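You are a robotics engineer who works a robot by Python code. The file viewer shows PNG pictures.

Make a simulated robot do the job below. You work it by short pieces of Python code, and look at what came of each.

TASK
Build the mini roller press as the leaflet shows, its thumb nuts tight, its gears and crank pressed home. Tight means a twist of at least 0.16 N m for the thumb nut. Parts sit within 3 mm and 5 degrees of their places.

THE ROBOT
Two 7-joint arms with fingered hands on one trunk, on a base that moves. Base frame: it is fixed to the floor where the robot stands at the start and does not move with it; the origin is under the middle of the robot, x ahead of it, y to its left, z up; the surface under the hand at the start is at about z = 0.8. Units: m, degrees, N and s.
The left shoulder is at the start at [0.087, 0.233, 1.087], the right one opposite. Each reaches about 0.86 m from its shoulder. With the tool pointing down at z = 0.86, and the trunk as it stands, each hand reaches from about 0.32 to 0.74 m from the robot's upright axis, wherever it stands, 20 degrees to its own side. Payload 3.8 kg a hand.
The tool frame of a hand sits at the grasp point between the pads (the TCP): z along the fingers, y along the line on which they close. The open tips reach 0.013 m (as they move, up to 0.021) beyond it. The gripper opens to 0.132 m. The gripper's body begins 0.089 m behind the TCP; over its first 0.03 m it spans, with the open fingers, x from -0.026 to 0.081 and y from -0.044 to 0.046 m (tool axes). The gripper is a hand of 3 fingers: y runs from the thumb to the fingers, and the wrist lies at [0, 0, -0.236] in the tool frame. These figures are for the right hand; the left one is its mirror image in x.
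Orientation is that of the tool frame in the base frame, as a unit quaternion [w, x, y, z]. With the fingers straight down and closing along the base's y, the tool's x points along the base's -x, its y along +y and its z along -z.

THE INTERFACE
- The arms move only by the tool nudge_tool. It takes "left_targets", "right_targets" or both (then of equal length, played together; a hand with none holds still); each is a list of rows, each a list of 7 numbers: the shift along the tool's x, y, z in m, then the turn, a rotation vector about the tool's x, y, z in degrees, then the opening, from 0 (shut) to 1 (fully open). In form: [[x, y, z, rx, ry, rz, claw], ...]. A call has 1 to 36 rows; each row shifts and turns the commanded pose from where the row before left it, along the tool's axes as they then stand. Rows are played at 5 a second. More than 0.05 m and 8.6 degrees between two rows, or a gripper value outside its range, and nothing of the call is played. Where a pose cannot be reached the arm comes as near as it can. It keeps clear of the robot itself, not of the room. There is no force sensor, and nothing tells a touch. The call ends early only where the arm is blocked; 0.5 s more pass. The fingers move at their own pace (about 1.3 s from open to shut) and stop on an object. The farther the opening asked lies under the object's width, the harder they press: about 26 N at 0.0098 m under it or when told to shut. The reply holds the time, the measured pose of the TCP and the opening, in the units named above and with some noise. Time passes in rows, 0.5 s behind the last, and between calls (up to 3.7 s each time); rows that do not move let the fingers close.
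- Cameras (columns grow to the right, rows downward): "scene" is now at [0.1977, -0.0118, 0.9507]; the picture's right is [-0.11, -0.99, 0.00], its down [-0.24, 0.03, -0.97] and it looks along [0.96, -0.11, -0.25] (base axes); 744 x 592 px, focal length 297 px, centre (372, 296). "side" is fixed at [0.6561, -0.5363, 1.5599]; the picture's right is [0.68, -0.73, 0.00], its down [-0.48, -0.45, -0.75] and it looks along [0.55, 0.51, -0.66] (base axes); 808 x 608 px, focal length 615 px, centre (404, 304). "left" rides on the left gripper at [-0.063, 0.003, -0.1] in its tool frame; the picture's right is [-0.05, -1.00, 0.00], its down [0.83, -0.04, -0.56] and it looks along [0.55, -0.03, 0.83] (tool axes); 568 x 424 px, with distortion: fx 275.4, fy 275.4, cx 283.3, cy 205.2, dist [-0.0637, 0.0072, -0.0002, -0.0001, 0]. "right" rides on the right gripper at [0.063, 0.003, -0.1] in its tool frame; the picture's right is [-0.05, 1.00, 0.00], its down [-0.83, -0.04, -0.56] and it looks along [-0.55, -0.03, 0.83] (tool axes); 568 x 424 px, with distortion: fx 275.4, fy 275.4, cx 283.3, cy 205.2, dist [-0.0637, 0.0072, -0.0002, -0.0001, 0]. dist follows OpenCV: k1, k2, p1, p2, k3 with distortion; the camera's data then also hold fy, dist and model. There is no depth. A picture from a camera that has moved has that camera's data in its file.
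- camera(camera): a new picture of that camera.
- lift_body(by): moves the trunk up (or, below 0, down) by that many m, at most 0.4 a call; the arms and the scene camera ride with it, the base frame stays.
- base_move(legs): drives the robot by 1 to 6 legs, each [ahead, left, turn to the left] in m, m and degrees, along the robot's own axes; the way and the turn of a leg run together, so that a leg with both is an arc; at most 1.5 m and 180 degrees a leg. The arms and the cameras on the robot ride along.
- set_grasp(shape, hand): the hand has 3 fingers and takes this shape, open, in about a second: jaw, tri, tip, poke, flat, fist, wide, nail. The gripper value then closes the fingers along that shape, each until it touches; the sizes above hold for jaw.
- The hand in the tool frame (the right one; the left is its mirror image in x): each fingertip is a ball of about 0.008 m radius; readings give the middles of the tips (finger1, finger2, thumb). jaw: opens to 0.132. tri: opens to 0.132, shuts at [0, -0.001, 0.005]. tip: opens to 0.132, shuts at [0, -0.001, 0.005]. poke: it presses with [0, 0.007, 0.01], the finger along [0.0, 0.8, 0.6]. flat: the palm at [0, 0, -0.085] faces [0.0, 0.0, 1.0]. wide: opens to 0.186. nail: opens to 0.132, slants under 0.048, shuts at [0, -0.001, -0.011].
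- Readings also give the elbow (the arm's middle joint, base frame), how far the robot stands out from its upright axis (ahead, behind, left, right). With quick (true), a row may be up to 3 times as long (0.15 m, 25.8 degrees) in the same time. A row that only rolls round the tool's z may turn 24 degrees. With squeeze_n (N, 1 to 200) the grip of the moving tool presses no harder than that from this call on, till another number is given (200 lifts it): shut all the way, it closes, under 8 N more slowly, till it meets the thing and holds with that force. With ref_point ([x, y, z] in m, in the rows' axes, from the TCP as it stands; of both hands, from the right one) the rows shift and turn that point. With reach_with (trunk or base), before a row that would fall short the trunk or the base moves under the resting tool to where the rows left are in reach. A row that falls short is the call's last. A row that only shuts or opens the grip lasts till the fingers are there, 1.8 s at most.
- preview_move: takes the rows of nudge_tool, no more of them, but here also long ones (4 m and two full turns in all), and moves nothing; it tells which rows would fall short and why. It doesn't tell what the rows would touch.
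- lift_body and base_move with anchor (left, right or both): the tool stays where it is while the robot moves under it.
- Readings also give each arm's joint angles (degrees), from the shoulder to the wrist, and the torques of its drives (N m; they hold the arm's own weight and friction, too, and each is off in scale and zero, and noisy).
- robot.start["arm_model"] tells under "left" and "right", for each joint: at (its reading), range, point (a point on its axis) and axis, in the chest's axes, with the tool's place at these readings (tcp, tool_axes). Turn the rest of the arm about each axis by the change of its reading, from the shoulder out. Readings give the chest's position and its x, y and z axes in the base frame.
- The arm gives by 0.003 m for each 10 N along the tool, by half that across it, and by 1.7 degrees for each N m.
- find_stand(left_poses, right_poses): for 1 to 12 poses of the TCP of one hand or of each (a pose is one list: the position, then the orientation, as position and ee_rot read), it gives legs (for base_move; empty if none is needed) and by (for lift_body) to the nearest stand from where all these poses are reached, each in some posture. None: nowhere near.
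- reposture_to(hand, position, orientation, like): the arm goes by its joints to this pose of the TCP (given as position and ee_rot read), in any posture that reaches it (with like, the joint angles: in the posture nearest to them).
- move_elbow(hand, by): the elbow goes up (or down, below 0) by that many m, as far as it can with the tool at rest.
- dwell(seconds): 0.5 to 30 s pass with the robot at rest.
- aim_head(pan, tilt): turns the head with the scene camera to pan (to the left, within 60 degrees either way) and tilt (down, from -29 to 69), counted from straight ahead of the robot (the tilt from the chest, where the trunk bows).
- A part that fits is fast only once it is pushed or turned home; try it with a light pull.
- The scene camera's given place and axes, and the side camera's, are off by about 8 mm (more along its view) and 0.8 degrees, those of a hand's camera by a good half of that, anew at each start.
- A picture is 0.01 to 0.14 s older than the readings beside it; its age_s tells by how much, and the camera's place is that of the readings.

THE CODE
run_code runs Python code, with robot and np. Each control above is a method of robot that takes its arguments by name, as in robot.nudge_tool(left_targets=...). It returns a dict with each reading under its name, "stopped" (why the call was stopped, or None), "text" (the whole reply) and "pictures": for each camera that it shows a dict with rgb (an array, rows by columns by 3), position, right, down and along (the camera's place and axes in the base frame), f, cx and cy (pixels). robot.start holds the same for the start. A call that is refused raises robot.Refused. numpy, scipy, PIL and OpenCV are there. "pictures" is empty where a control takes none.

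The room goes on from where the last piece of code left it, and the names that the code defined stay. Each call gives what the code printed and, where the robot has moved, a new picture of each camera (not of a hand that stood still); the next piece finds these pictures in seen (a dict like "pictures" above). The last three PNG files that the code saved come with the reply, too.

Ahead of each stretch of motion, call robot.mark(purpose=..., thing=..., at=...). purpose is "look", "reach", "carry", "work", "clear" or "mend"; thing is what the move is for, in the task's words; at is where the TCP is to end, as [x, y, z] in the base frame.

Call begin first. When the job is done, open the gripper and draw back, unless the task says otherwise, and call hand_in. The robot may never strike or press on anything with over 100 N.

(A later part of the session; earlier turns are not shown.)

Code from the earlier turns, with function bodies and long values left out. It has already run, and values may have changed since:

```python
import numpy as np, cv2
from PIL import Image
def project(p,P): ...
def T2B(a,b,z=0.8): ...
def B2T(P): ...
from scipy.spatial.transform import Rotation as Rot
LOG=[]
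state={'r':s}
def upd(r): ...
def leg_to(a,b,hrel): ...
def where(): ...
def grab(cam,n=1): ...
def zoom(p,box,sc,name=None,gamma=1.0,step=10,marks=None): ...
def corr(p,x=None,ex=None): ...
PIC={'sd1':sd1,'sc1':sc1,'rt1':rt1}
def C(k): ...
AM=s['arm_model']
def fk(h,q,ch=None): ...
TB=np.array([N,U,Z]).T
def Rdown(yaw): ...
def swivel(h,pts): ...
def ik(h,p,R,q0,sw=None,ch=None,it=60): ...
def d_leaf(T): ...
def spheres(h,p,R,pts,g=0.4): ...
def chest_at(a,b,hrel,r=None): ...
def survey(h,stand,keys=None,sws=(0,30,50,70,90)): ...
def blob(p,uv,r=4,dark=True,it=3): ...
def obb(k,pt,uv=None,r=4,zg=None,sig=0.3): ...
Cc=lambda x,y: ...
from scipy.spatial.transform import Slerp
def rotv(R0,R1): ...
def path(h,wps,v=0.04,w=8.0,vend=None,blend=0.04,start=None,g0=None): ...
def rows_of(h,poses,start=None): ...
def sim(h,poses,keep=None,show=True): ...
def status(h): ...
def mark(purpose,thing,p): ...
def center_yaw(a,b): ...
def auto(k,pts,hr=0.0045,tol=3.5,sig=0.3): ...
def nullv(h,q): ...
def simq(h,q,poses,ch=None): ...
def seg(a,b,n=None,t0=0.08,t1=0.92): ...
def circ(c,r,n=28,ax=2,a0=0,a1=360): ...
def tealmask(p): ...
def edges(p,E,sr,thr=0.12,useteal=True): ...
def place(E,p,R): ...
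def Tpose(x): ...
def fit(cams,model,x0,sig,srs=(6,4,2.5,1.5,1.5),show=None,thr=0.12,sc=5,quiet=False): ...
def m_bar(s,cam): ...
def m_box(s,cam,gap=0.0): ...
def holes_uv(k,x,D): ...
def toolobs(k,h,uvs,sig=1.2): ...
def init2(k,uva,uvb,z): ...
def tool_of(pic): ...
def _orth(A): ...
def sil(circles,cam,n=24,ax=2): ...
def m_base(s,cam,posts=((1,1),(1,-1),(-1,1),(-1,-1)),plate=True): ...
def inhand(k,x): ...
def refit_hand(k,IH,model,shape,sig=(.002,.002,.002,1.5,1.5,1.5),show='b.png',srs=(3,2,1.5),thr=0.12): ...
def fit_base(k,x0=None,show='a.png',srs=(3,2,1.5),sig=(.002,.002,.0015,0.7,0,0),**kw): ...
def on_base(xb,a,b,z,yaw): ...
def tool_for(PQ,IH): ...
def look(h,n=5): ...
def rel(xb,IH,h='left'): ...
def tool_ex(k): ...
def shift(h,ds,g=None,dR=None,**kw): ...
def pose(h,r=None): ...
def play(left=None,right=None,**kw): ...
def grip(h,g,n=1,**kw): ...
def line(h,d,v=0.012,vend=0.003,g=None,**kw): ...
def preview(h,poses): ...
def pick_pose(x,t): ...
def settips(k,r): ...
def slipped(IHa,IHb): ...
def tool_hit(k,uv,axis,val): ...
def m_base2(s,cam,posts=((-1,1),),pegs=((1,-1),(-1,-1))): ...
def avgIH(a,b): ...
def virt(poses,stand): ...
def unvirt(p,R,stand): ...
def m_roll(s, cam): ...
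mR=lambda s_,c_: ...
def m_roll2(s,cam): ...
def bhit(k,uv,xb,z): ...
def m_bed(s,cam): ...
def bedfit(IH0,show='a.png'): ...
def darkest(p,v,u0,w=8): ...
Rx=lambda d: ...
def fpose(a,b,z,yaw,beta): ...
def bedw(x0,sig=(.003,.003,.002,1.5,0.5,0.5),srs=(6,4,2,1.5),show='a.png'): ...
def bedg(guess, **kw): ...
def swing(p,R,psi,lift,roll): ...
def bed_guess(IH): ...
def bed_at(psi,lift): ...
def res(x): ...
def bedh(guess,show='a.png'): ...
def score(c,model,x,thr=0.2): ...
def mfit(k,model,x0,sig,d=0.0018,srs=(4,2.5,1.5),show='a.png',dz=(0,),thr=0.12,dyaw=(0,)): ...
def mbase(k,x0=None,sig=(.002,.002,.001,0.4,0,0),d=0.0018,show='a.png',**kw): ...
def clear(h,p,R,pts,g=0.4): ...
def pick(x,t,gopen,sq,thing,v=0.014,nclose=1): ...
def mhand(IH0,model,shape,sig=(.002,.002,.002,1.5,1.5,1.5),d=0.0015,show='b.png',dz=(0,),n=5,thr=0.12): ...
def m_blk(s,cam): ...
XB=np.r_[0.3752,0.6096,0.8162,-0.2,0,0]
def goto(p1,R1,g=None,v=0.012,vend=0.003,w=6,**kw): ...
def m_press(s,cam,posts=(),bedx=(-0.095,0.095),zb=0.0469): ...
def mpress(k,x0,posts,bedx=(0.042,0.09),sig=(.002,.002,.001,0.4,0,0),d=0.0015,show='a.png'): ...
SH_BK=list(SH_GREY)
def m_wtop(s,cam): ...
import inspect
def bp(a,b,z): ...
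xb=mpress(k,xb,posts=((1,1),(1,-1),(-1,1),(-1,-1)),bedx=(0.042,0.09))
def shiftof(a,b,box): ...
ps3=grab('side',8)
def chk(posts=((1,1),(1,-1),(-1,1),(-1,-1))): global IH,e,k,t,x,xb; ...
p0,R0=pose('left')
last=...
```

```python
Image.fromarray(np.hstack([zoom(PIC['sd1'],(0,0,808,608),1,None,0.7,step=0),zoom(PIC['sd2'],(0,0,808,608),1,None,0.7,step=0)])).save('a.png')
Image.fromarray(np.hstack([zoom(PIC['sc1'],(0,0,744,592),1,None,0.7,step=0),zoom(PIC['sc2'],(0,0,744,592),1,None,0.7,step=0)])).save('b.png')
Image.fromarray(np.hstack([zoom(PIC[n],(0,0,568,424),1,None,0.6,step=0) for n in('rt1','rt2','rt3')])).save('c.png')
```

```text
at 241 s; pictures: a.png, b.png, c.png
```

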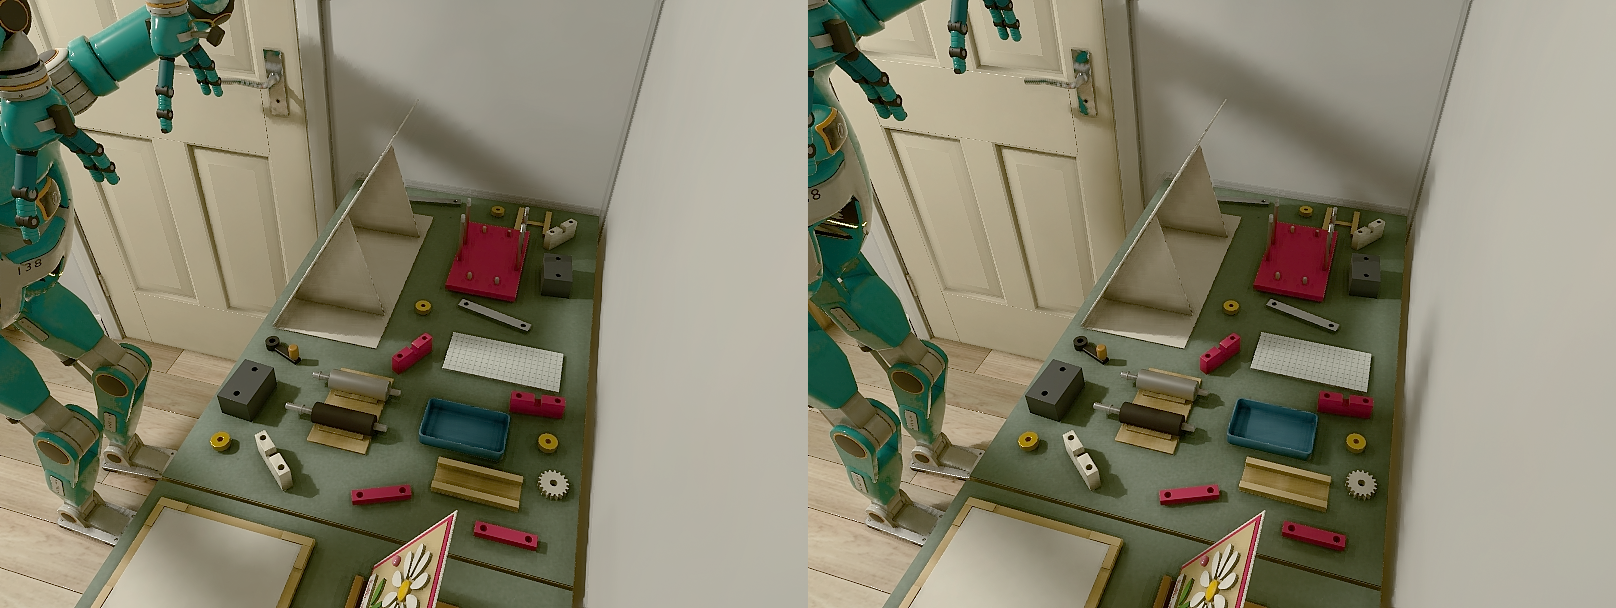

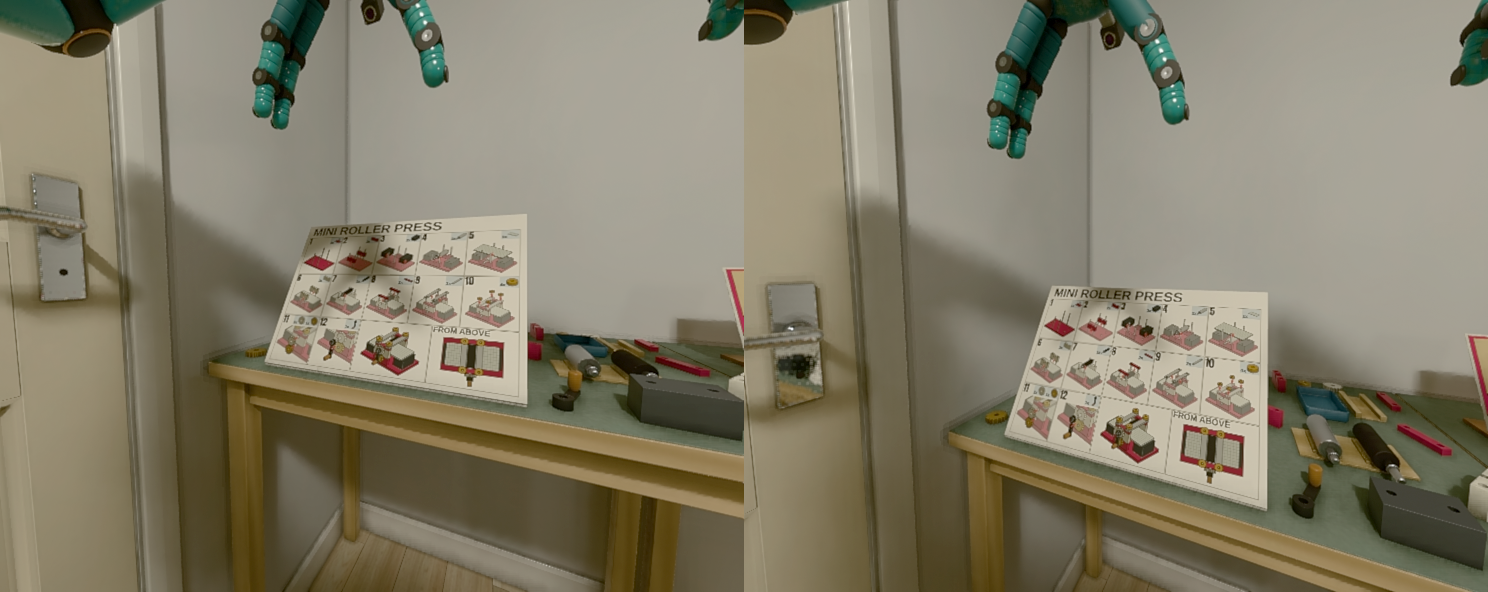

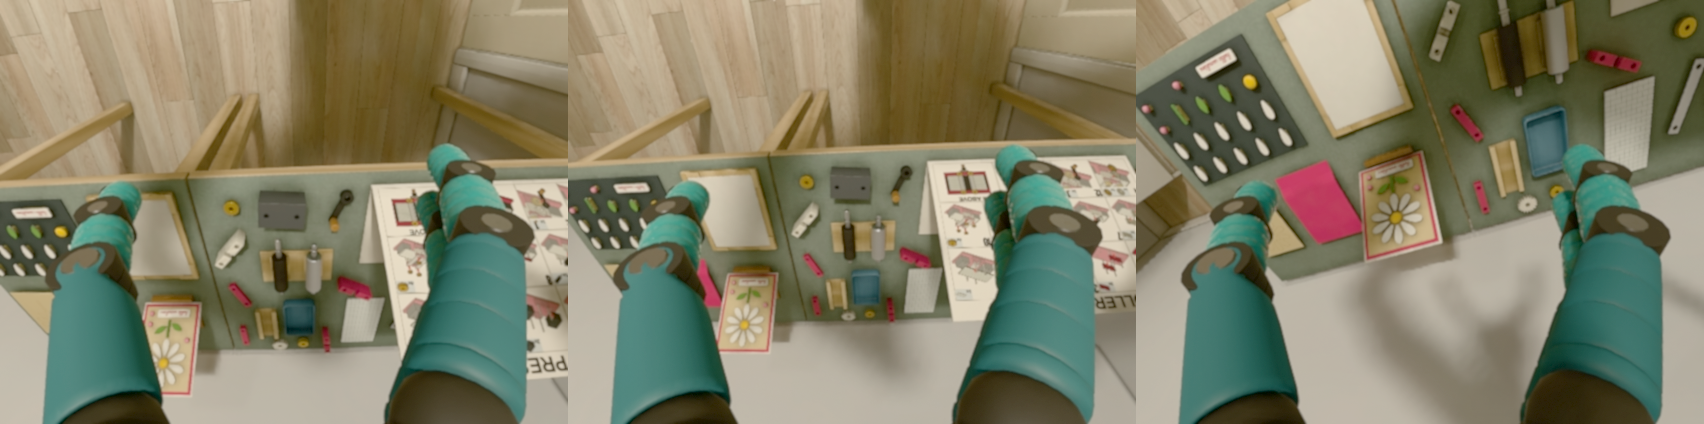

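```python
KEY2={'cap1':(0.32,0.049,0.8138,22),'cap2':(0.491,0.0355,0.8138,1),'cap2h':(0.491,0.0355,0.86,1),'nut2':(0.53,0.194,0.8138,90),'gearw':(0.544,0.129,0.8138,90),'nut1':(0.07,0.0675,0.8138,0),
'capR':(0.431,0.61,0.90,90),'capF':(0.319,0.61,0.90,90),'pRL':(0.431,0.639,0.94,45),'pFL':(0.319,0.639,0.915,45),'pFR':(0.319,0.581,0.915,45),'tie1':(0.411,0.452,0.8138,-15),'tie2':(0.208,0.798,0.8138,8),'nut3':(0.282,0.432,0.8138,0),'nut4':(0.364,0.79,0.8138,0),'gearb':(0.08,0.801,0.8138,0),'crank':(0.057,0.274,0.8138,0)}
q0=np.array(state['r']['left_joint angles'])
def survey2(stand,keys=None,sws=(20,40,60,80),h='left',K=KEY2):
    ch=chest_at(*stand); qq=np.array(state['r'][h+'_joint angles'])
    print(stand,'shoulder',B2T(fk(h,qq,ch)[2][1]).round(3),'leg gap %.3f'%(np.hypot(stand[0]-0.03,stand[1]-0.06)))
    for k_ in keys or K:
        p=T2B(*K[k_][:3]); R=Rdown(K[k_][3]); out=[]
        for sw in sws:
            q,e_,pts=ik(h,p,R,qq,sw,ch); c=clear(h,p,R,pts)
            out.append('  --short %.3f-- '%e_ if e_>0.002 else '%3.0f:L%+.2f W%+.2f '%(swivel(h,pts),c['leaf'][0],c['far'][0]))
        print('%6s'%k_,''.join(out),q.round(0))
for st in [(-0.152,0.27,-17.5),(-0.18,0.25,-40),(-0.2,0.228,-50)]: survey2(st)
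print(AM['left']['range'])
```

```text
(-0.152, 0.27, -17.5) shoulder [-0.051  0.488  1.192] leg gap 0.278
  cap1  20:L+0.02 W+0.25  40:L+0.04 W+0.25  60:L+0.07 W+0.25  78:L+0.09 W+0.25  [ 114.   -4. -147.   47.  -15.   52.  -12.]
  cap2   --short 0.132--   --short 0.168--   --short 0.094--   --short 0.183--  [104.  -1. -94.   8. -66.  61. -51.]
 cap2h   --short 0.129--   --short 0.165--   --short 0.174--   --short 0.172--  [108.  -0. -92.   7. -67.  66. -50.]
  nut2   --short 0.042--   --short 0.141--   --short 0.131--   --short 0.051--  [  92.    8. -110.    3.  -53.   70.   26.]
 gearw   --short 0.199--   --short 0.179--   --short 0.190--   --short 0.181--  [102.   7. -95.   8. -66.  62.  30.]
  nut1  20:L+0.05 W+0.25  40:L+0.12 W+0.25  60:L+0.16 W+0.26  80:L+0.18 W+0.26  [ 142.  -12. -131.   95.  -26.   22.    4.]
  capR  20:L+0.09 W+0.05  40:L+0.13 W+0.09  53:L+0.15 W+0.12  53:L+0.15 W+0.12  [ 118.   77. -147.   82.  -50.   51.   18.]
  capF  20:L+0.07 W+0.00  36:L+0.09 W+0.03   --short 0.002--   --short 0.004--  [ 127.   98. -147.  110.  -78.   54.   39.]
   pRL  20:L+0.11 W+0.05  40:L+0.15 W+0.08  48:L+0.17 W+0.10   --short 0.003--  [ 122.   82. -147.   80.  -52.   58.  -31.]
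   pFL  20:L+0.08 W-0.01  31:L+0.09 W+0.02   --short 0.003--   --short 0.005--  [ 130.  103. -147.  108.  -78.   60.  -11.]
   pFR  20:L+0.09 W+0.01  35:L+0.09 W+0.04   --short 0.002--   --short 0.004--  [ 130.   95. -147.  113.  -77.   55.   -1.]
  tie1  20:L+0.05 W+0.13  40:L+0.10 W+0.16  60:L+0.13 W+0.22  64:L+0.13 W+0.23  [ 112.   54. -147.   88.  -48.   34.  -67.]
  tie2   --short 0.004--  40:L+0.01 W-0.02  60:L+0.01 W-0.01  80:L+0.01 W-0.01  [ -34.  127.  -29.  103.  -28.   21. -104.]
  nut3  20:L+0.03 W+0.09  40:L+0.04 W+0.14  58:L+0.05 W+0.21  58:L+0.05 W+0.21  [ 117.   59. -147.  118.  -89.   29.   -5.]
  nut4  20:L+0.02 W-0.01  40:L+0.04 W-0.00  60:L+0.06 W-0.00  64:L+0.07 W-0.00  [  98.   89. -147.   72.  -39.   42. -102.]
 gearb  35:L-0.00 W-0.07  40:L-0.00 W-0.07  60:L-0.00 W-0.06  80:L-0.00 W-0.01  [ 22. 126. -94. 121. -61.  11. -98.]
 crank  20:L-0.01 W+0.25  40:L-0.01 W+0.25  60:L-0.01 W+0.26  80:L-0.01 W+0.26  [ 138.    1. -139.  136. -152.   18.  120.]
(-0.18, 0.25, -40) shoulder [-0.003  0.412  1.192] leg gap 0.283
  cap1  20:L+0.06 W+0.38  40:L+0.09 W+0.38  60:L+0.12 W+0.38  71:L+0.13 W+0.38  [ 116.   29. -147.   81.  -33.   34.    3.]
  cap2   --short 0.069--   --short 0.065--   --short 0.067--   --short 0.070--  [  84.   27.  -50.   14. -114.   75.  -42.]
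 cap2h   --short 0.019--   --short 0.029--   --short 0.004--   --short 0.016--  [  92.   26. -117.   12.  -47.   76.  -46.]
  nut2  20:L+0.04 W+0.38  40:L+0.06 W+0.38  60:L+0.07 W+0.38  72:L+0.08 W+0.38  [  98.   45. -147.   46.  -22.   54.   31.]
 gearw   --short 0.049--   --short 0.036--   --short 0.045--   --short 0.032--  [ 79.  40. -82.  23. -80.  75.  41.]
  nut1  20:L+0.07 W+0.38  40:L+0.12 W+0.38  60:L+0.16 W+0.38  80:L+0.18 W+0.38  [ 136.    5. -142.  114.  -59.   11.   42.]
  capR  20:L+0.10 W+0.09  40:L+0.14 W+0.12  60:L+0.15 W+0.15  80:L+0.15 W+0.15  [-28. 132. -32.  88. -16.  40. -10.]
  capF  20:L+0.07 W+0.05  40:L+0.09 W+0.08  60:L+0.09 W+0.13  80:L+0.09 W+0.15  [ -0. 138. -62. 115. -24.  25.  -7.]
   pRL  20:L+0.12 W+0.09  40:L+0.15 W+0.11  60:L+0.15 W+0.14  80:L+0.16 W+0.14  [-17. 133. -44.  85. -14.  46. -59.]
   pFL  20:L+0.08 W+0.05  40:L+0.09 W+0.08  60:L+0.09 W+0.13  80:L+0.09 W+0.14  [  5. 139. -69. 112. -21.  29. -59.]
   pFR  20:L+0.08 W+0.06  40:L+0.09 W+0.09  60:L+0.09 W+0.15  80:L+0.09 W+0.20  [ -2. 142. -57. 119. -24.  26. -48.]
  tie1  20:L+0.05 W+0.13  40:L+0.10 W+0.17  51:L+0.12 W+0.20   --short 0.002--  [ 108.   95. -147.  100.  -72.   38.  -57.]
  tie2   --short 0.003--  51:L+0.01 W-0.01  60:L+0.01 W-0.01  80:L+0.01 W-0.01  [  66.  130. -144.   97.  -24.   24. -124.]
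  nut3  20:L+0.02 W+0.10  40:L+0.04 W+0.14  43:L+0.04 W+0.16   --short 0.003--  [ 109.  105. -147.  128. -107.   43.   -7.]
  nut4   --short 0.003--   --short 0.006--   --short 0.004--  81:L+0.08 W-0.00  [  75.  111. -147.   70.  -14.   40. -127.]
 gearb   --short 0.030--   --short 0.029--   --short 0.029--   --short 0.029--  [  64.  147. -147.  112.  -56.   21. -114.]
 crank   --short 0.030--   --short 0.028--   --short 0.026--   --short 0.026--  [ 123.   19. -147.  144. -146.   29.  115.]
(-0.2, 0.228, -50) shoulder [0.002 0.357 1.192] leg gap 0.285
  cap1  20:L+0.06 W+0.43  40:L+0.10 W+0.44  60:L+0.13 W+0.44  65:L+0.13 W+0.44  [ 115.   49. -147.   93.  -51.   31.   14.]
  cap2  20:L+0.04 W+0.43  40:L+0.06 W+0.43  60:L+0.07 W+0.44  73:L+0.08 W+0.44  [  96.   42. -147.   40.  -20.   57.  -49.]
 cap2h  20:L+0.06 W+0.43  40:L+0.08 W+0.44  60:L+0.09 W+0.44  71:L+0.10 W+0.44  [ 103.   46. -147.   46.  -23.   58.  -47.]
  nut2  20:L+0.05 W+0.39  40:L+0.07 W+0.42  60:L+0.09 W+0.44  69:L+0.09 W+0.44  [  98.   63. -147.   58.  -27.   48.   31.]
 gearw  20:L+0.04 W+0.43  40:L+0.05 W+0.43  60:L+0.06 W+0.43  74:L+0.07 W+0.44  [  93.   52. -147.   38.  -18.   58.   29.]
  nut1  20:L+0.08 W+0.44  40:L+0.12 W+0.44  60:L+0.16 W+0.44  77:L+0.17 W+0.44  [ 131.   17. -147.  126. -112.   12.   92.]
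  capR  20:L+0.09 W+0.14  40:L+0.13 W+0.15  60:L+0.14 W+0.15  80:L+0.14 W+0.15  [  6. 126. -74.  85. -15.  42. -17.]
  capF   --short 0.004--  42:L+0.09 W+0.13  60:L+0.09 W+0.15  80:L+0.09 W+0.15  [ 24. 137. -96. 111. -22.  28. -18.]
   pRL  20:L+0.11 W+0.13  40:L+0.15 W+0.14  60:L+0.15 W+0.14  80:L+0.15 W+0.14  [ 13. 129. -82.  81. -13.  49. -67.]
   pFL   --short 0.005--  47:L+0.09 W+0.14  60:L+0.09 W+0.14  80:L+0.09 W+0.14  [  28.  139. -101.  107.  -19.   32.  -69.]
   pFR   --short 0.004--  41:L+0.09 W+0.14  60:L+0.09 W+0.18  80:L+0.09 W+0.20  [ 19. 141. -88. 115. -22.  28. -58.]
  tie1   --short 0.003--  45:L+0.11 W+0.21  60:L+0.12 W+0.24  80:L+0.13 W+0.31  [-45. 129. -16.  98. -25.  24. -94.]
  tie2   --short 0.045--   --short 0.044--   --short 0.044--   --short 0.044--  [  76.  147. -147.   94.  -54.   35. -101.]
  nut3   --short 0.002--  40:L+0.03 W+0.16  60:L+0.04 W+0.22  80:L+0.05 W+0.30  [-27. 132. -35. 128. -99.   9.  -4.]
  nut4   --short 0.017--   --short 0.019--   --short 0.020--  80:L+0.07 W-0.00  [ -66.   94.   -9.   57.  -13.   47. -129.]
 gearb   --short 0.085--   --short 0.085--   --short 0.085--   --short 0.085--  [  55.  147. -147.  111.  -53.   22. -110.]
 crank   --short 0.057--   --short 0.055--   --short 0.055--   --short 0.055--  [ 109.   43. -147.  144. -133.   36.   89.]
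[[-66.0, 170.0], [-23.0, 147.0], [-147.0, 147.0], [2.0, 144.0], [-164.0, 164.0], [-115.0, 115.0], [-172.0, 172.0]]
at 241 s; pictures: none, as the robot has not moved
```

```python
SB=(-0.205,0.24,-50); chB=chest_at(*SB)
p0,R0=pose('left')
up=[(p0,R0,0.36),(p0,R0,0.36)]+path('left',[(p0+TB@[0,0,0.03],R0,0.36),(T2B(0.385,0.605,0.985),Rdown(10),0.36)],v=0.025,w=5,g0=0.36)
q,_=sim('left',up)
pB,RB=unvirt(up[-1][0],up[-1][1],SB); print(B2T(pB), Rot.from_matrix(TB.T@RB@np.diag([-1,1,-1])).as_euler('ZYX',degrees=True))
# sweep during the turn
for u in np.linspace(0,1,6):
    st=(-0.152+u*(SB[0]+0.152),0.27+u*(SB[1]-0.27),-17.5+u*(SB[2]+17.5)); pp,RR,pts,_=fk('left',q,chest_at(*st)); print(B2T(pp).round(3),clear('left',pp,RR,pts))
L1=path('left',[(T2B(0.32,0.049,0.855),Rdown(22),0.25)],start=(pB,RB)); q=simq('left',q,L1,chB)
L2=path('left',[(T2B(0.33,0.08,0.93),Rdown(30),0),(T2B(0.42,0.5,0.96),Rdown(85),0),(T2B(0.431,0.58,0.94),Rdown(90),0)],start=L1[-1][:2]); q=simq('left',q,L2,chB)
L3=path('left',[(T2B(0.431,0.61,0.90),Rdown(90),0)],start=L2[-1][:2]); q=simq('left',q,L3,chB)
L4=path('left',[(T2B(0.431,0.6,0.96),Rdown(90),0),(T2B(0.48,0.1,0.93),Rdown(10),0),(T2B(0.491,0.0355,0.8138),Rdown(1),0)],start=L3[-1][:2]); q=simq('left',q,L4,chB)
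L5=path('left',[(T2B(0.48,0.1,0.93),Rdown(10),0),(T2B(0.33,0.5,0.96),Rdown(85),0),(T2B(0.319,0.61,0.94),Rdown(90),0),(T2B(0.319,0.61,0.90),Rdown(90),0)],start=L4[-1][:2]); q=simq('left',q,L5,chB)
print(leg_to(*SB))
```

```text
sim left 9 rows; q [ 103.   98. -103.   98.  -74.   76.  -46.] sw 21 maxdq 7 {'leaf': (0.062, 'fore', 0), 'back': (0.116, 'cam', 8), 'far': (0.013, 'elbow', 3)}
[0.42759436 0.23464935 0.985     ] [-22.5   0.    0. ]
[0.384 0.605 0.985] {'leaf': (np.float64(0.147), 'fore'), 'back': (np.float64(0.117), 'cam'), 'far': (np.float64(0.036), 'elbow')}
[0.408 0.537 0.985] {'leaf': (np.float64(0.147), 'elbow'), 'back': (np.float64(0.092), 'cam'), 'far': (np.float64(0.076), 'elbow')}
[0.425 0.464 0.985] {'leaf': (np.float64(0.14), 'upper'), 'back': (np.float64(0.075), 'cam'), 'far': (np.float64(0.122), 'elbow')}
[0.434 0.389 0.985] {'leaf': (np.float64(0.132), 'upper'), 'back': (np.float64(0.067), 'cam'), 'far': (np.float64(0.174), 'elbow')}
[0.435 0.312 0.985] {'leaf': (np.float64(0.126), 'upper'), 'back': (np.float64(0.068), 'cam'), 'far': (np.float64(0.23), 'elbow')}
[0.428 0.235 0.985] {'leaf': (np.float64(0.122), 'upper'), 'back': (np.float64(0.077), 'cam'), 'far': (np.float64(0.289), 'elbow')}
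  q [  96.   65. -107.   94.  -80.   60.   27.] sw 30 maxdq 11 {'leaf': (0.095, 'upper', 8), 'back': (0.084, 'cam', 0), 'far': (0.298, 'elbow', 0)}
  q [ 101.  135. -119.   89.  -75.   71.   19.] sw 24 maxdq 7 {'leaf': (0.1, 'upper', 0), 'back': (0.099, 'fing', 16), 'far': (0.134, 'elbow', 16)}
  q [ 104.  133. -130.   84.  -72.   64.   13.] sw 30 maxdq 4 {'leaf': (0.112, 'fore', 2), 'back': (0.099, 'fing', 0), 'far': (0.134, 'elbow', 0)}
  q [  85.   45. -105.   32.  -60.   68.  -40.] sw 35 maxdq 8 {'leaf': (0.046, 'upper', 19), 'back': (0.009, 'cam', 19), 'far': (0.131, 'elbow', 1)}
  q [  66.  143. -114.  111.  -64.   44.   14.] sw 51 maxdq 23 {'leaf': (0.057, 'upper', 0), 'back': (0.011, 'cam', 0), 'far': (0.105, 'elbow', 14)}
[-0.028491573908508067, -0.05514322154837017, -32.5]
at 241 s; pictures: none, as the robot has not moved
```

```python
W=[up[-1]]+virt([(T2B(0.32,0.049,0.855),Rdown(22),0.25),(T2B(0.32,0.049,0.8138),Rdown(22),0.25),(T2B(0.33,0.08,0.93),Rdown(30),0),(T2B(0.33,0.5,0.96),Rdown(85),0),(T2B(0.319,0.61,0.94),Rdown(90),0),(T2B(0.319,0.61,0.90),Rdown(90),0),(T2B(0.33,0.6,0.96),Rdown(90),0),(T2B(0.48,0.1,0.93),Rdown(10),0),(T2B(0.491,0.0355,0.8138),Rdown(1),0),(T2B(0.48,0.1,0.93),Rdown(10),0),(T2B(0.42,0.5,0.96),Rdown(85),0),(T2B(0.431,0.61,0.90),Rdown(90),0)],SB)
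for n in (7,10,13):
    print(robot.preview_move(left_targets=rows_of('left',W[:n]))['text'])
```

```text
every row is in reach
left fingertips at the last pose, as now bent (base frame): [[1.583, 0.39, 0.895], [1.572, 0.369, 0.894], [1.614, 0.358, 0.896]]
every row is in reach
left fingertips at the last pose, as now bent (base frame): [[1.476, -0.2, 0.808], [1.455, -0.189, 0.807], [1.445, -0.232, 0.809]]
every row is in reach
left fingertips at the last pose, as now bent (base frame): [[1.68, 0.334, 0.895], [1.668, 0.312, 0.894], [1.711, 0.301, 0.896]]
at 241 s; pictures: scene, side
```

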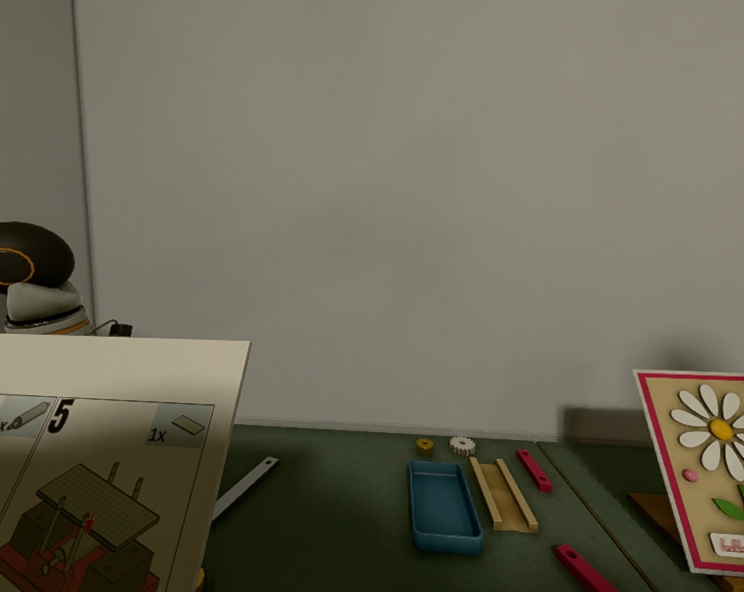

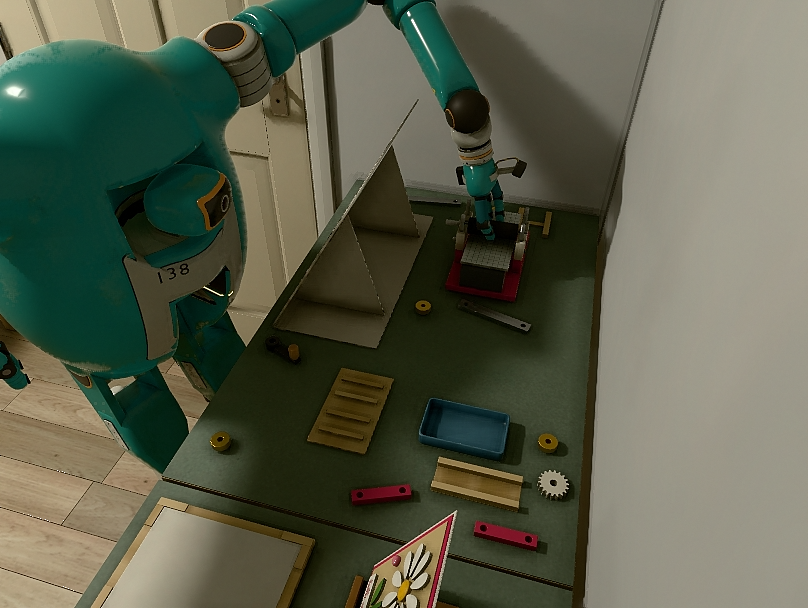

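```python
p0,R0=pose('left')
Rm=Slerp([0,1],Rot.from_matrix([R0,Rdown(0)]))(0.35).as_matrix()
up=[(p0,R0,0.36)]+path('left',[(p0+TB@[0.002,0,0.03],Rm,0.36),(T2B(0.385,0.605,0.975),Rdown(20),0.30)],v=0.025,w=6,g0=0.36)
sim('left',up)
mark('clear','black roller',up[-1][0])
play(left=up)
k=look('left',5)
xb=mpress(k,xb,posts=((1,1),(1,-1),(-1,1),(-1,-1)),bedx=(-0.09,0.09))
P,Q=on_base(xb,0,0,0.0626,180)
xr=mfit(k,m_roll2,np.r_[B2T(P),180+xb[3],0,0,SH_BK],[.002,.002,.002,1.5,2,0]+[0]*10,d=0.001,show='b.png')
print('roller on base',(Tpose(xb)[1].T@(Tpose(xr)[0]-Tpose(xb)[0])*1000).round(2))
```

```text
sim left 8 rows; q [ 102.   98. -104.   98.  -74.   74.  -36.] sw 22 maxdq 7 {'leaf': (0.062, 'fore', 0), 'back': (0.119, 'cam', 7), 'far': (0.018, 'elbow', 0)}
["left joints allow a turn about the tool's z of: [130.0, -210.0]"]
left t=244.1 TCP [0.3825 0.6046 0.9743] yaw 19.7 tilt 0.3 w 0.0404 q [100.0, 98.4, -101.5, 98.7, -74.9, 74.5, -36.2] sw 21 {'leaf': (0.141, 'fore'), 'back': (0.122, 'cam'), 'far': (0.035, 'elbow')}
   tips [[-0.0117, 0.028, 0.0049], [0.0112, 0.0282, 0.0045], [-0.0002, -0.028, 0.0047]] tq [9.03, 1.46, 6.88, -2.04, -0.09, 0.04, 0.05]
   err mm [-2.5 -0.4 -0.7] deg [ 0.17 -0.19  0.27]
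fit [0.3744, 0.6091, 0.8167, -0.2726, 0.0, 0.0, 0.112, 0.058, 0.1044, 0.0143, 0.1325, 0.218] 
  sd [0.0001, 0.0001, 0.0002, 0.0465, 0.0, 0.0, 0.0, 0.0, 0.0, 0.0, 0.0, 0.0] n 110 / 156 med|e| 0.27
fit [0.3752, 0.6084, 0.883, 179.5989, -0.8806, 0.0, 0.0157, 0.092, 0.0051, 0.0646, 0.066, 0.0051, 0.092, 0.0639, 0.0658, 0.0075] 
  sd [0.0001, 0.0001, 0.0004, 0.0808, 0.3088, 0.0, 0.0, 0.0, 0.0, 0.0, 0.0, 0.0, 0.0, 0.0, 0.0, 0.0] n 111 / 130 med|e| 0.24
roller on base [ 0.8  -0.69 66.27]
at 244 s; pictures: scene, left, side, a.png, b.png
```

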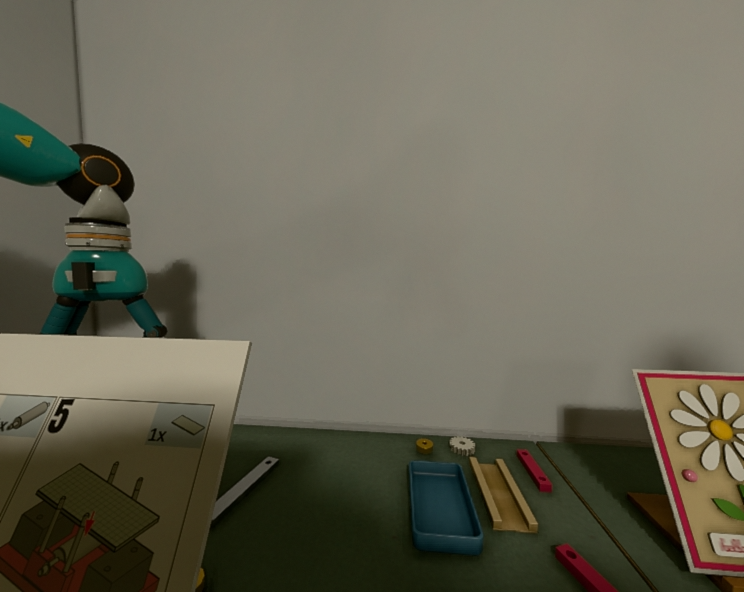

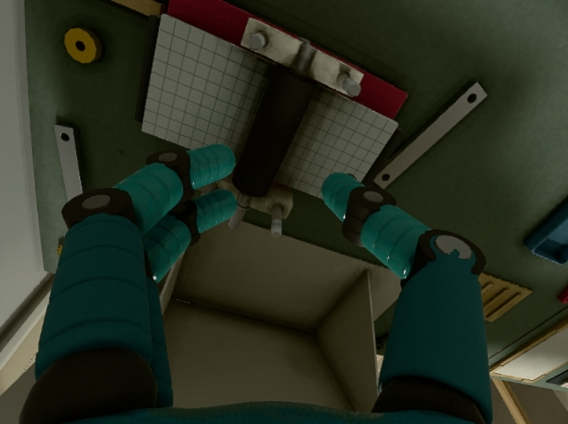

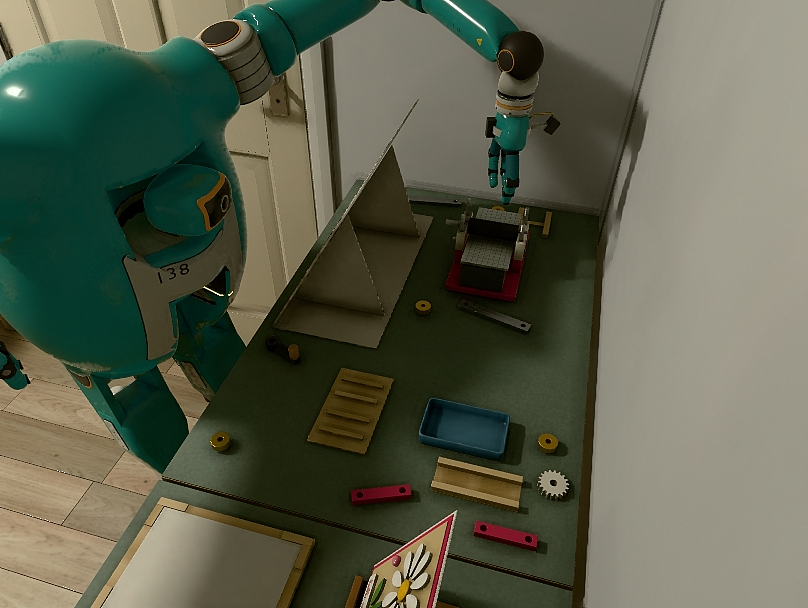

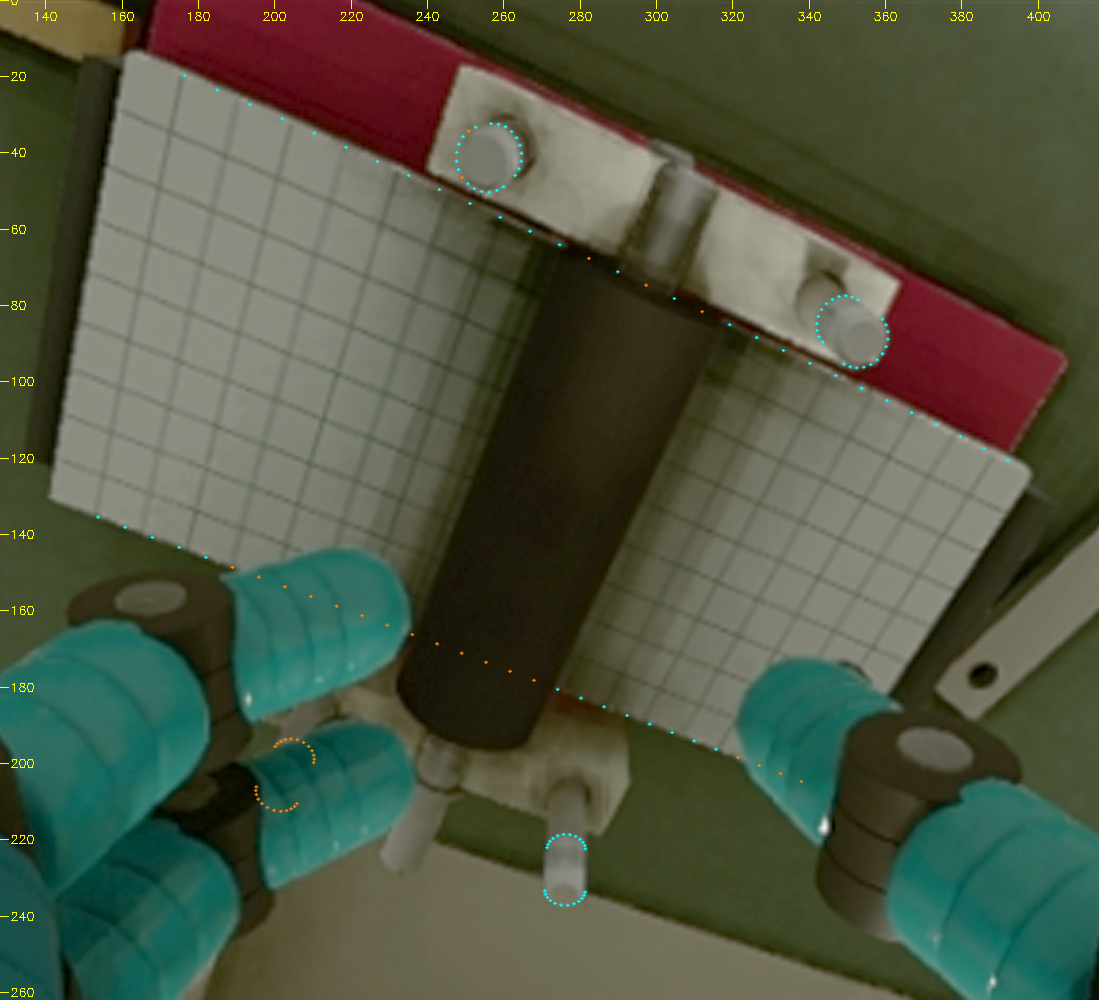

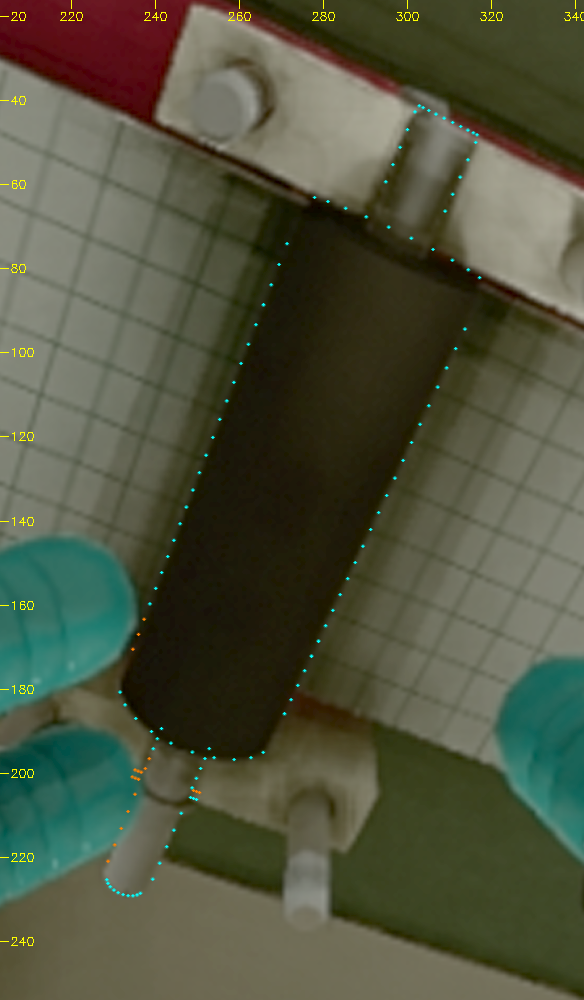

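```python
ps4=grab('side',8)
cs=corr(ps4)
P,Q=Tpose(XB)
def bp(a,b,z,xb_=None):
    P,Q=Tpose(XB if xb_ is None else xb_); return P+Q@np.array([a,b,z])
mk=[project(cs,bp(sa*0.056,sb*0.029,0.1044)[None])[0] for sa in(1,-1) for sb in(1,-1)]
a=zoom(ps3,(430,190,560,270),9,None,0.6,marks=mk+[project(cs,bp(-0.090,0.0013,0.077)[None])[0]]); b=zoom(ps4,(430,190,560,270),9,None,0.6,marks=mk+[project(cs,bp(-0.092,0,z)[None])[0] for z in(0.0626,0.066)]+[project(cs,bp(-0.078,0,0.026)[None])[0]])
Image.fromarray(np.vstack([a,b])).save('a.png')
print('long end',shiftof(ps3,dict(rgb=np.roll(ps4['rgb'],-5,0)),(443,210,458,222)))
print(project(cs,bp(-0.090,0.0013,0.077)[None]),project(cs,bp(-0.092,0,0.0626)[None]),project(cs,bp(-0.092,0,0.066)[None]))
```

```text
long end (0.911, array([-1.468,  0.298]))
[[447.53187291 215.72551751]] [[445.97395669 222.14442492]] [[446.06869311 220.68417121]]
at 244 s; pictures: a.png
```

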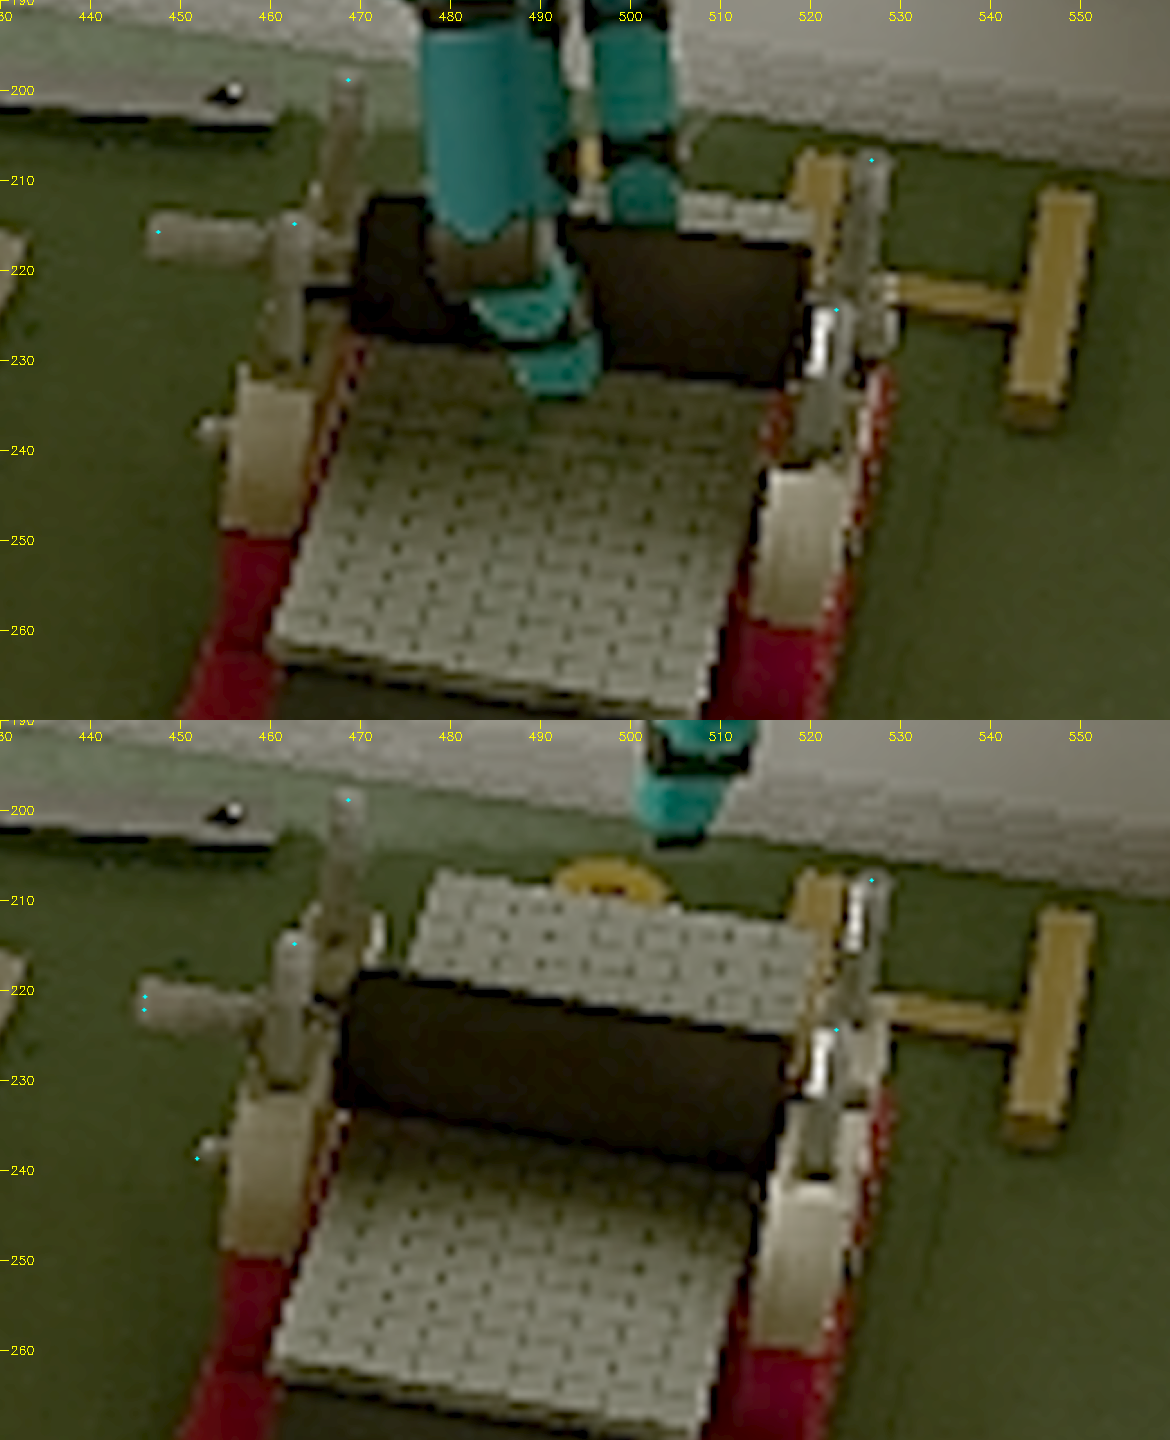

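```python
mark('reach','red cap',T2B(0.32,0.049,0.855))
r=upd(robot.base_move(legs=[leg_to(*SB)])); print(r['stopped']); where(); status('left'); status('right')
```

```text
None
base a,b,hrel [-0.208  0.24 ] -50.4
left t=246.2 TCP [0.4248 0.2334 0.9745] yaw -13.1 tilt 0.1 w 0.0404 q [100.1, 98.3, -101.5, 98.6, -74.9, 74.6, -36.2] sw 21 {'leaf': (0.12, 'upper'), 'back': (0.077, 'cam'), 'far': (0.29, 'elbow')}
   tips [[-0.0117, 0.028, 0.0049], [0.0112, 0.0282, 0.0045], [0.0001, -0.029, 0.0037]] tq [8.36, 2.3, 6.81, -1.86, 0.06, -0.15, -0.04]
right t=246.2 TCP [-0.3357 -0.1971  1.1302] yaw -67.9 tilt 0.1 w 0.1318 q [101.9, 118.4, -66.9, 130.3, 121.6, -100.2, -33.9] sw 1 {'leaf': (0.54, 'upper'), 'back': (0.836, 'fing'), 'far': (0.673, 'upper')}
   tips [[0.0128, 0.0743, 0.0044], [-0.0121, 0.0745, 0.0046], [0.0003, -0.0755, 0.0041]] tq [3.3, -1.77, 6.1, -3.94, -0.07, 0.0, 0.06]
at 246 s; pictures: scene, right, left, side
```

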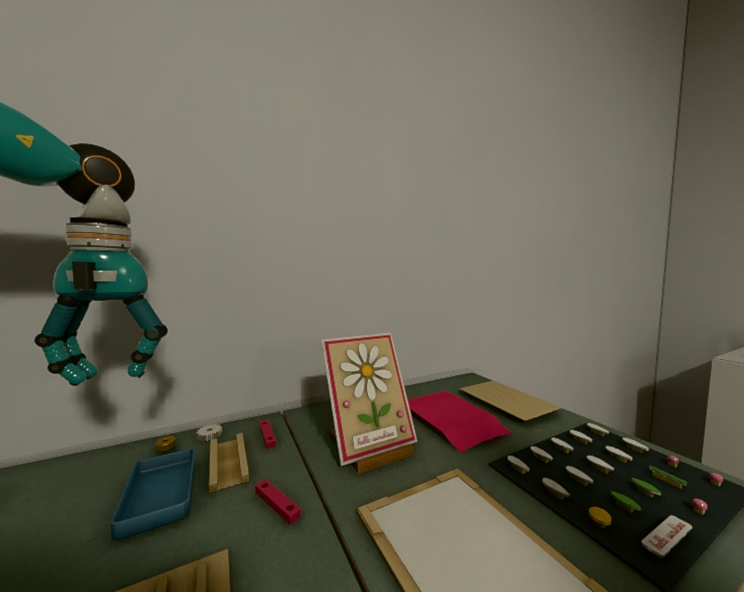

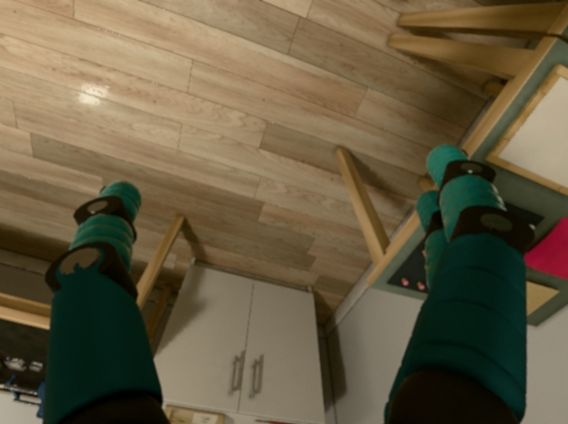

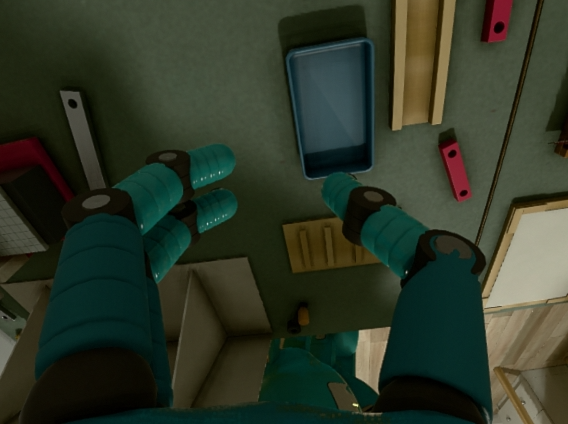

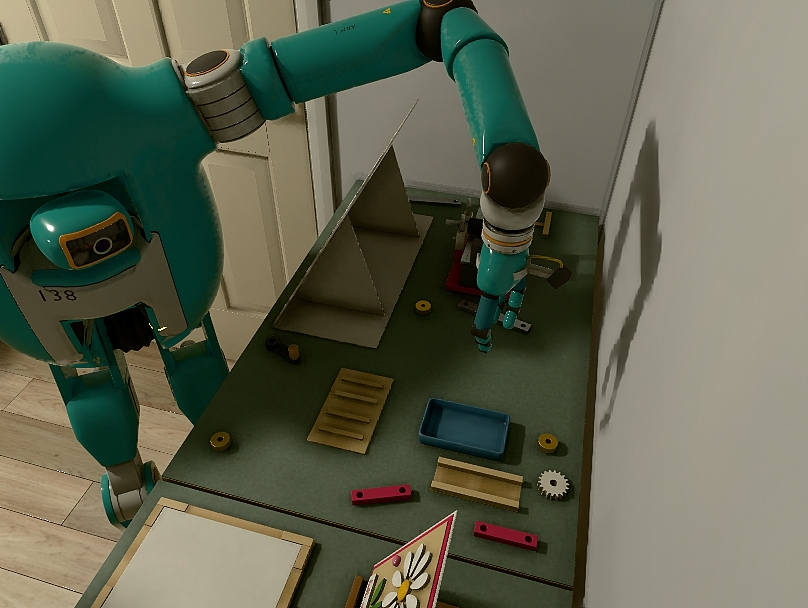

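```python
SH_CAP=[0.08,0.016,0.058,0.0046]
k=look('left',4)
xc=mfit(k,m_bar,[0.3198,0.049,0.8111,22.4,0,0]+SH_CAP,[.004,.004,0,3,0,0,0,0,0,0],d=0.003,show='b.png')
ph=T2B(xc[0],xc[1],0.850)
L=path('left',[(ph+[0,0,0.03],Rdown(xc[3]),0.25),(ph,Rdown(xc[3]),0.25)],v=0.04,vend=0.006); sim('left',L)
mark('reach','red cap',T2B(xc[0],xc[1],0.8138))
play(left=L)
k=look('left',5)
xc=mfit(k,m_bar,xc,[.003,.003,0.001,2,0,0,0.001,0.0005,0,0.0003],d=0.002,show='a.png')
```

```text
fit [0.3203, 0.0501, 0.8111, 22.4442, 0.0, 0.0, 0.08, 0.016, 0.058, 0.0046] 
  sd [0.0001, 0.0001, 0.0, 0.1074, 0.0, 0.0, 0.0, 0.0, 0.0, 0.0] n 144 / 144 med|e| 0.15
sim left 9 rows; q [  94.   65. -105.   94.  -81.   60.   27.] sw 28 maxdq 11 {'leaf': (0.091, 'upper', 8), 'back': (0.085, 'cam', 0), 'far': (0.301, 'elbow', 0)}
["left joints allow a turn about the tool's z of: [200.0, -160.0]"]
left t=248.4 TCP [0.3186 0.0489 0.849 ] yaw 22.2 tilt 0.2 w 0.0338 q [94.3, 65.0, -104.3, 94.0, -81.6, 60.4, 27.3] sw 28 {'leaf': (0.09, 'upper'), 'back': (0.186, 'cam'), 'far': (0.425, 'upper')}
   tips [[-0.0117, 0.0239, 0.0047], [0.0124, 0.0251, 0.0045], [-0.0006, -0.0251, 0.0047]] tq [13.11, 4.66, 5.89, -1.39, -0.09, -0.13, 0.03]
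   err mm [-1.7 -1.2 -1. ] deg [-0.15 -0.07  0.25]
fit [0.3192, 0.0491, 0.8112, 22.3326, 0.0, 0.0, 0.0799, 0.0159, 0.058, 0.0046] 
  sd [0.0001, 0.0, 0.0002, 0.06, 0.0, 0.0, 0.0002, 0.0001, 0.0, 0.0] n 144 / 144 med|e| 0.08
at 248 s; pictures: scene, left, side, b.png, a.png
```

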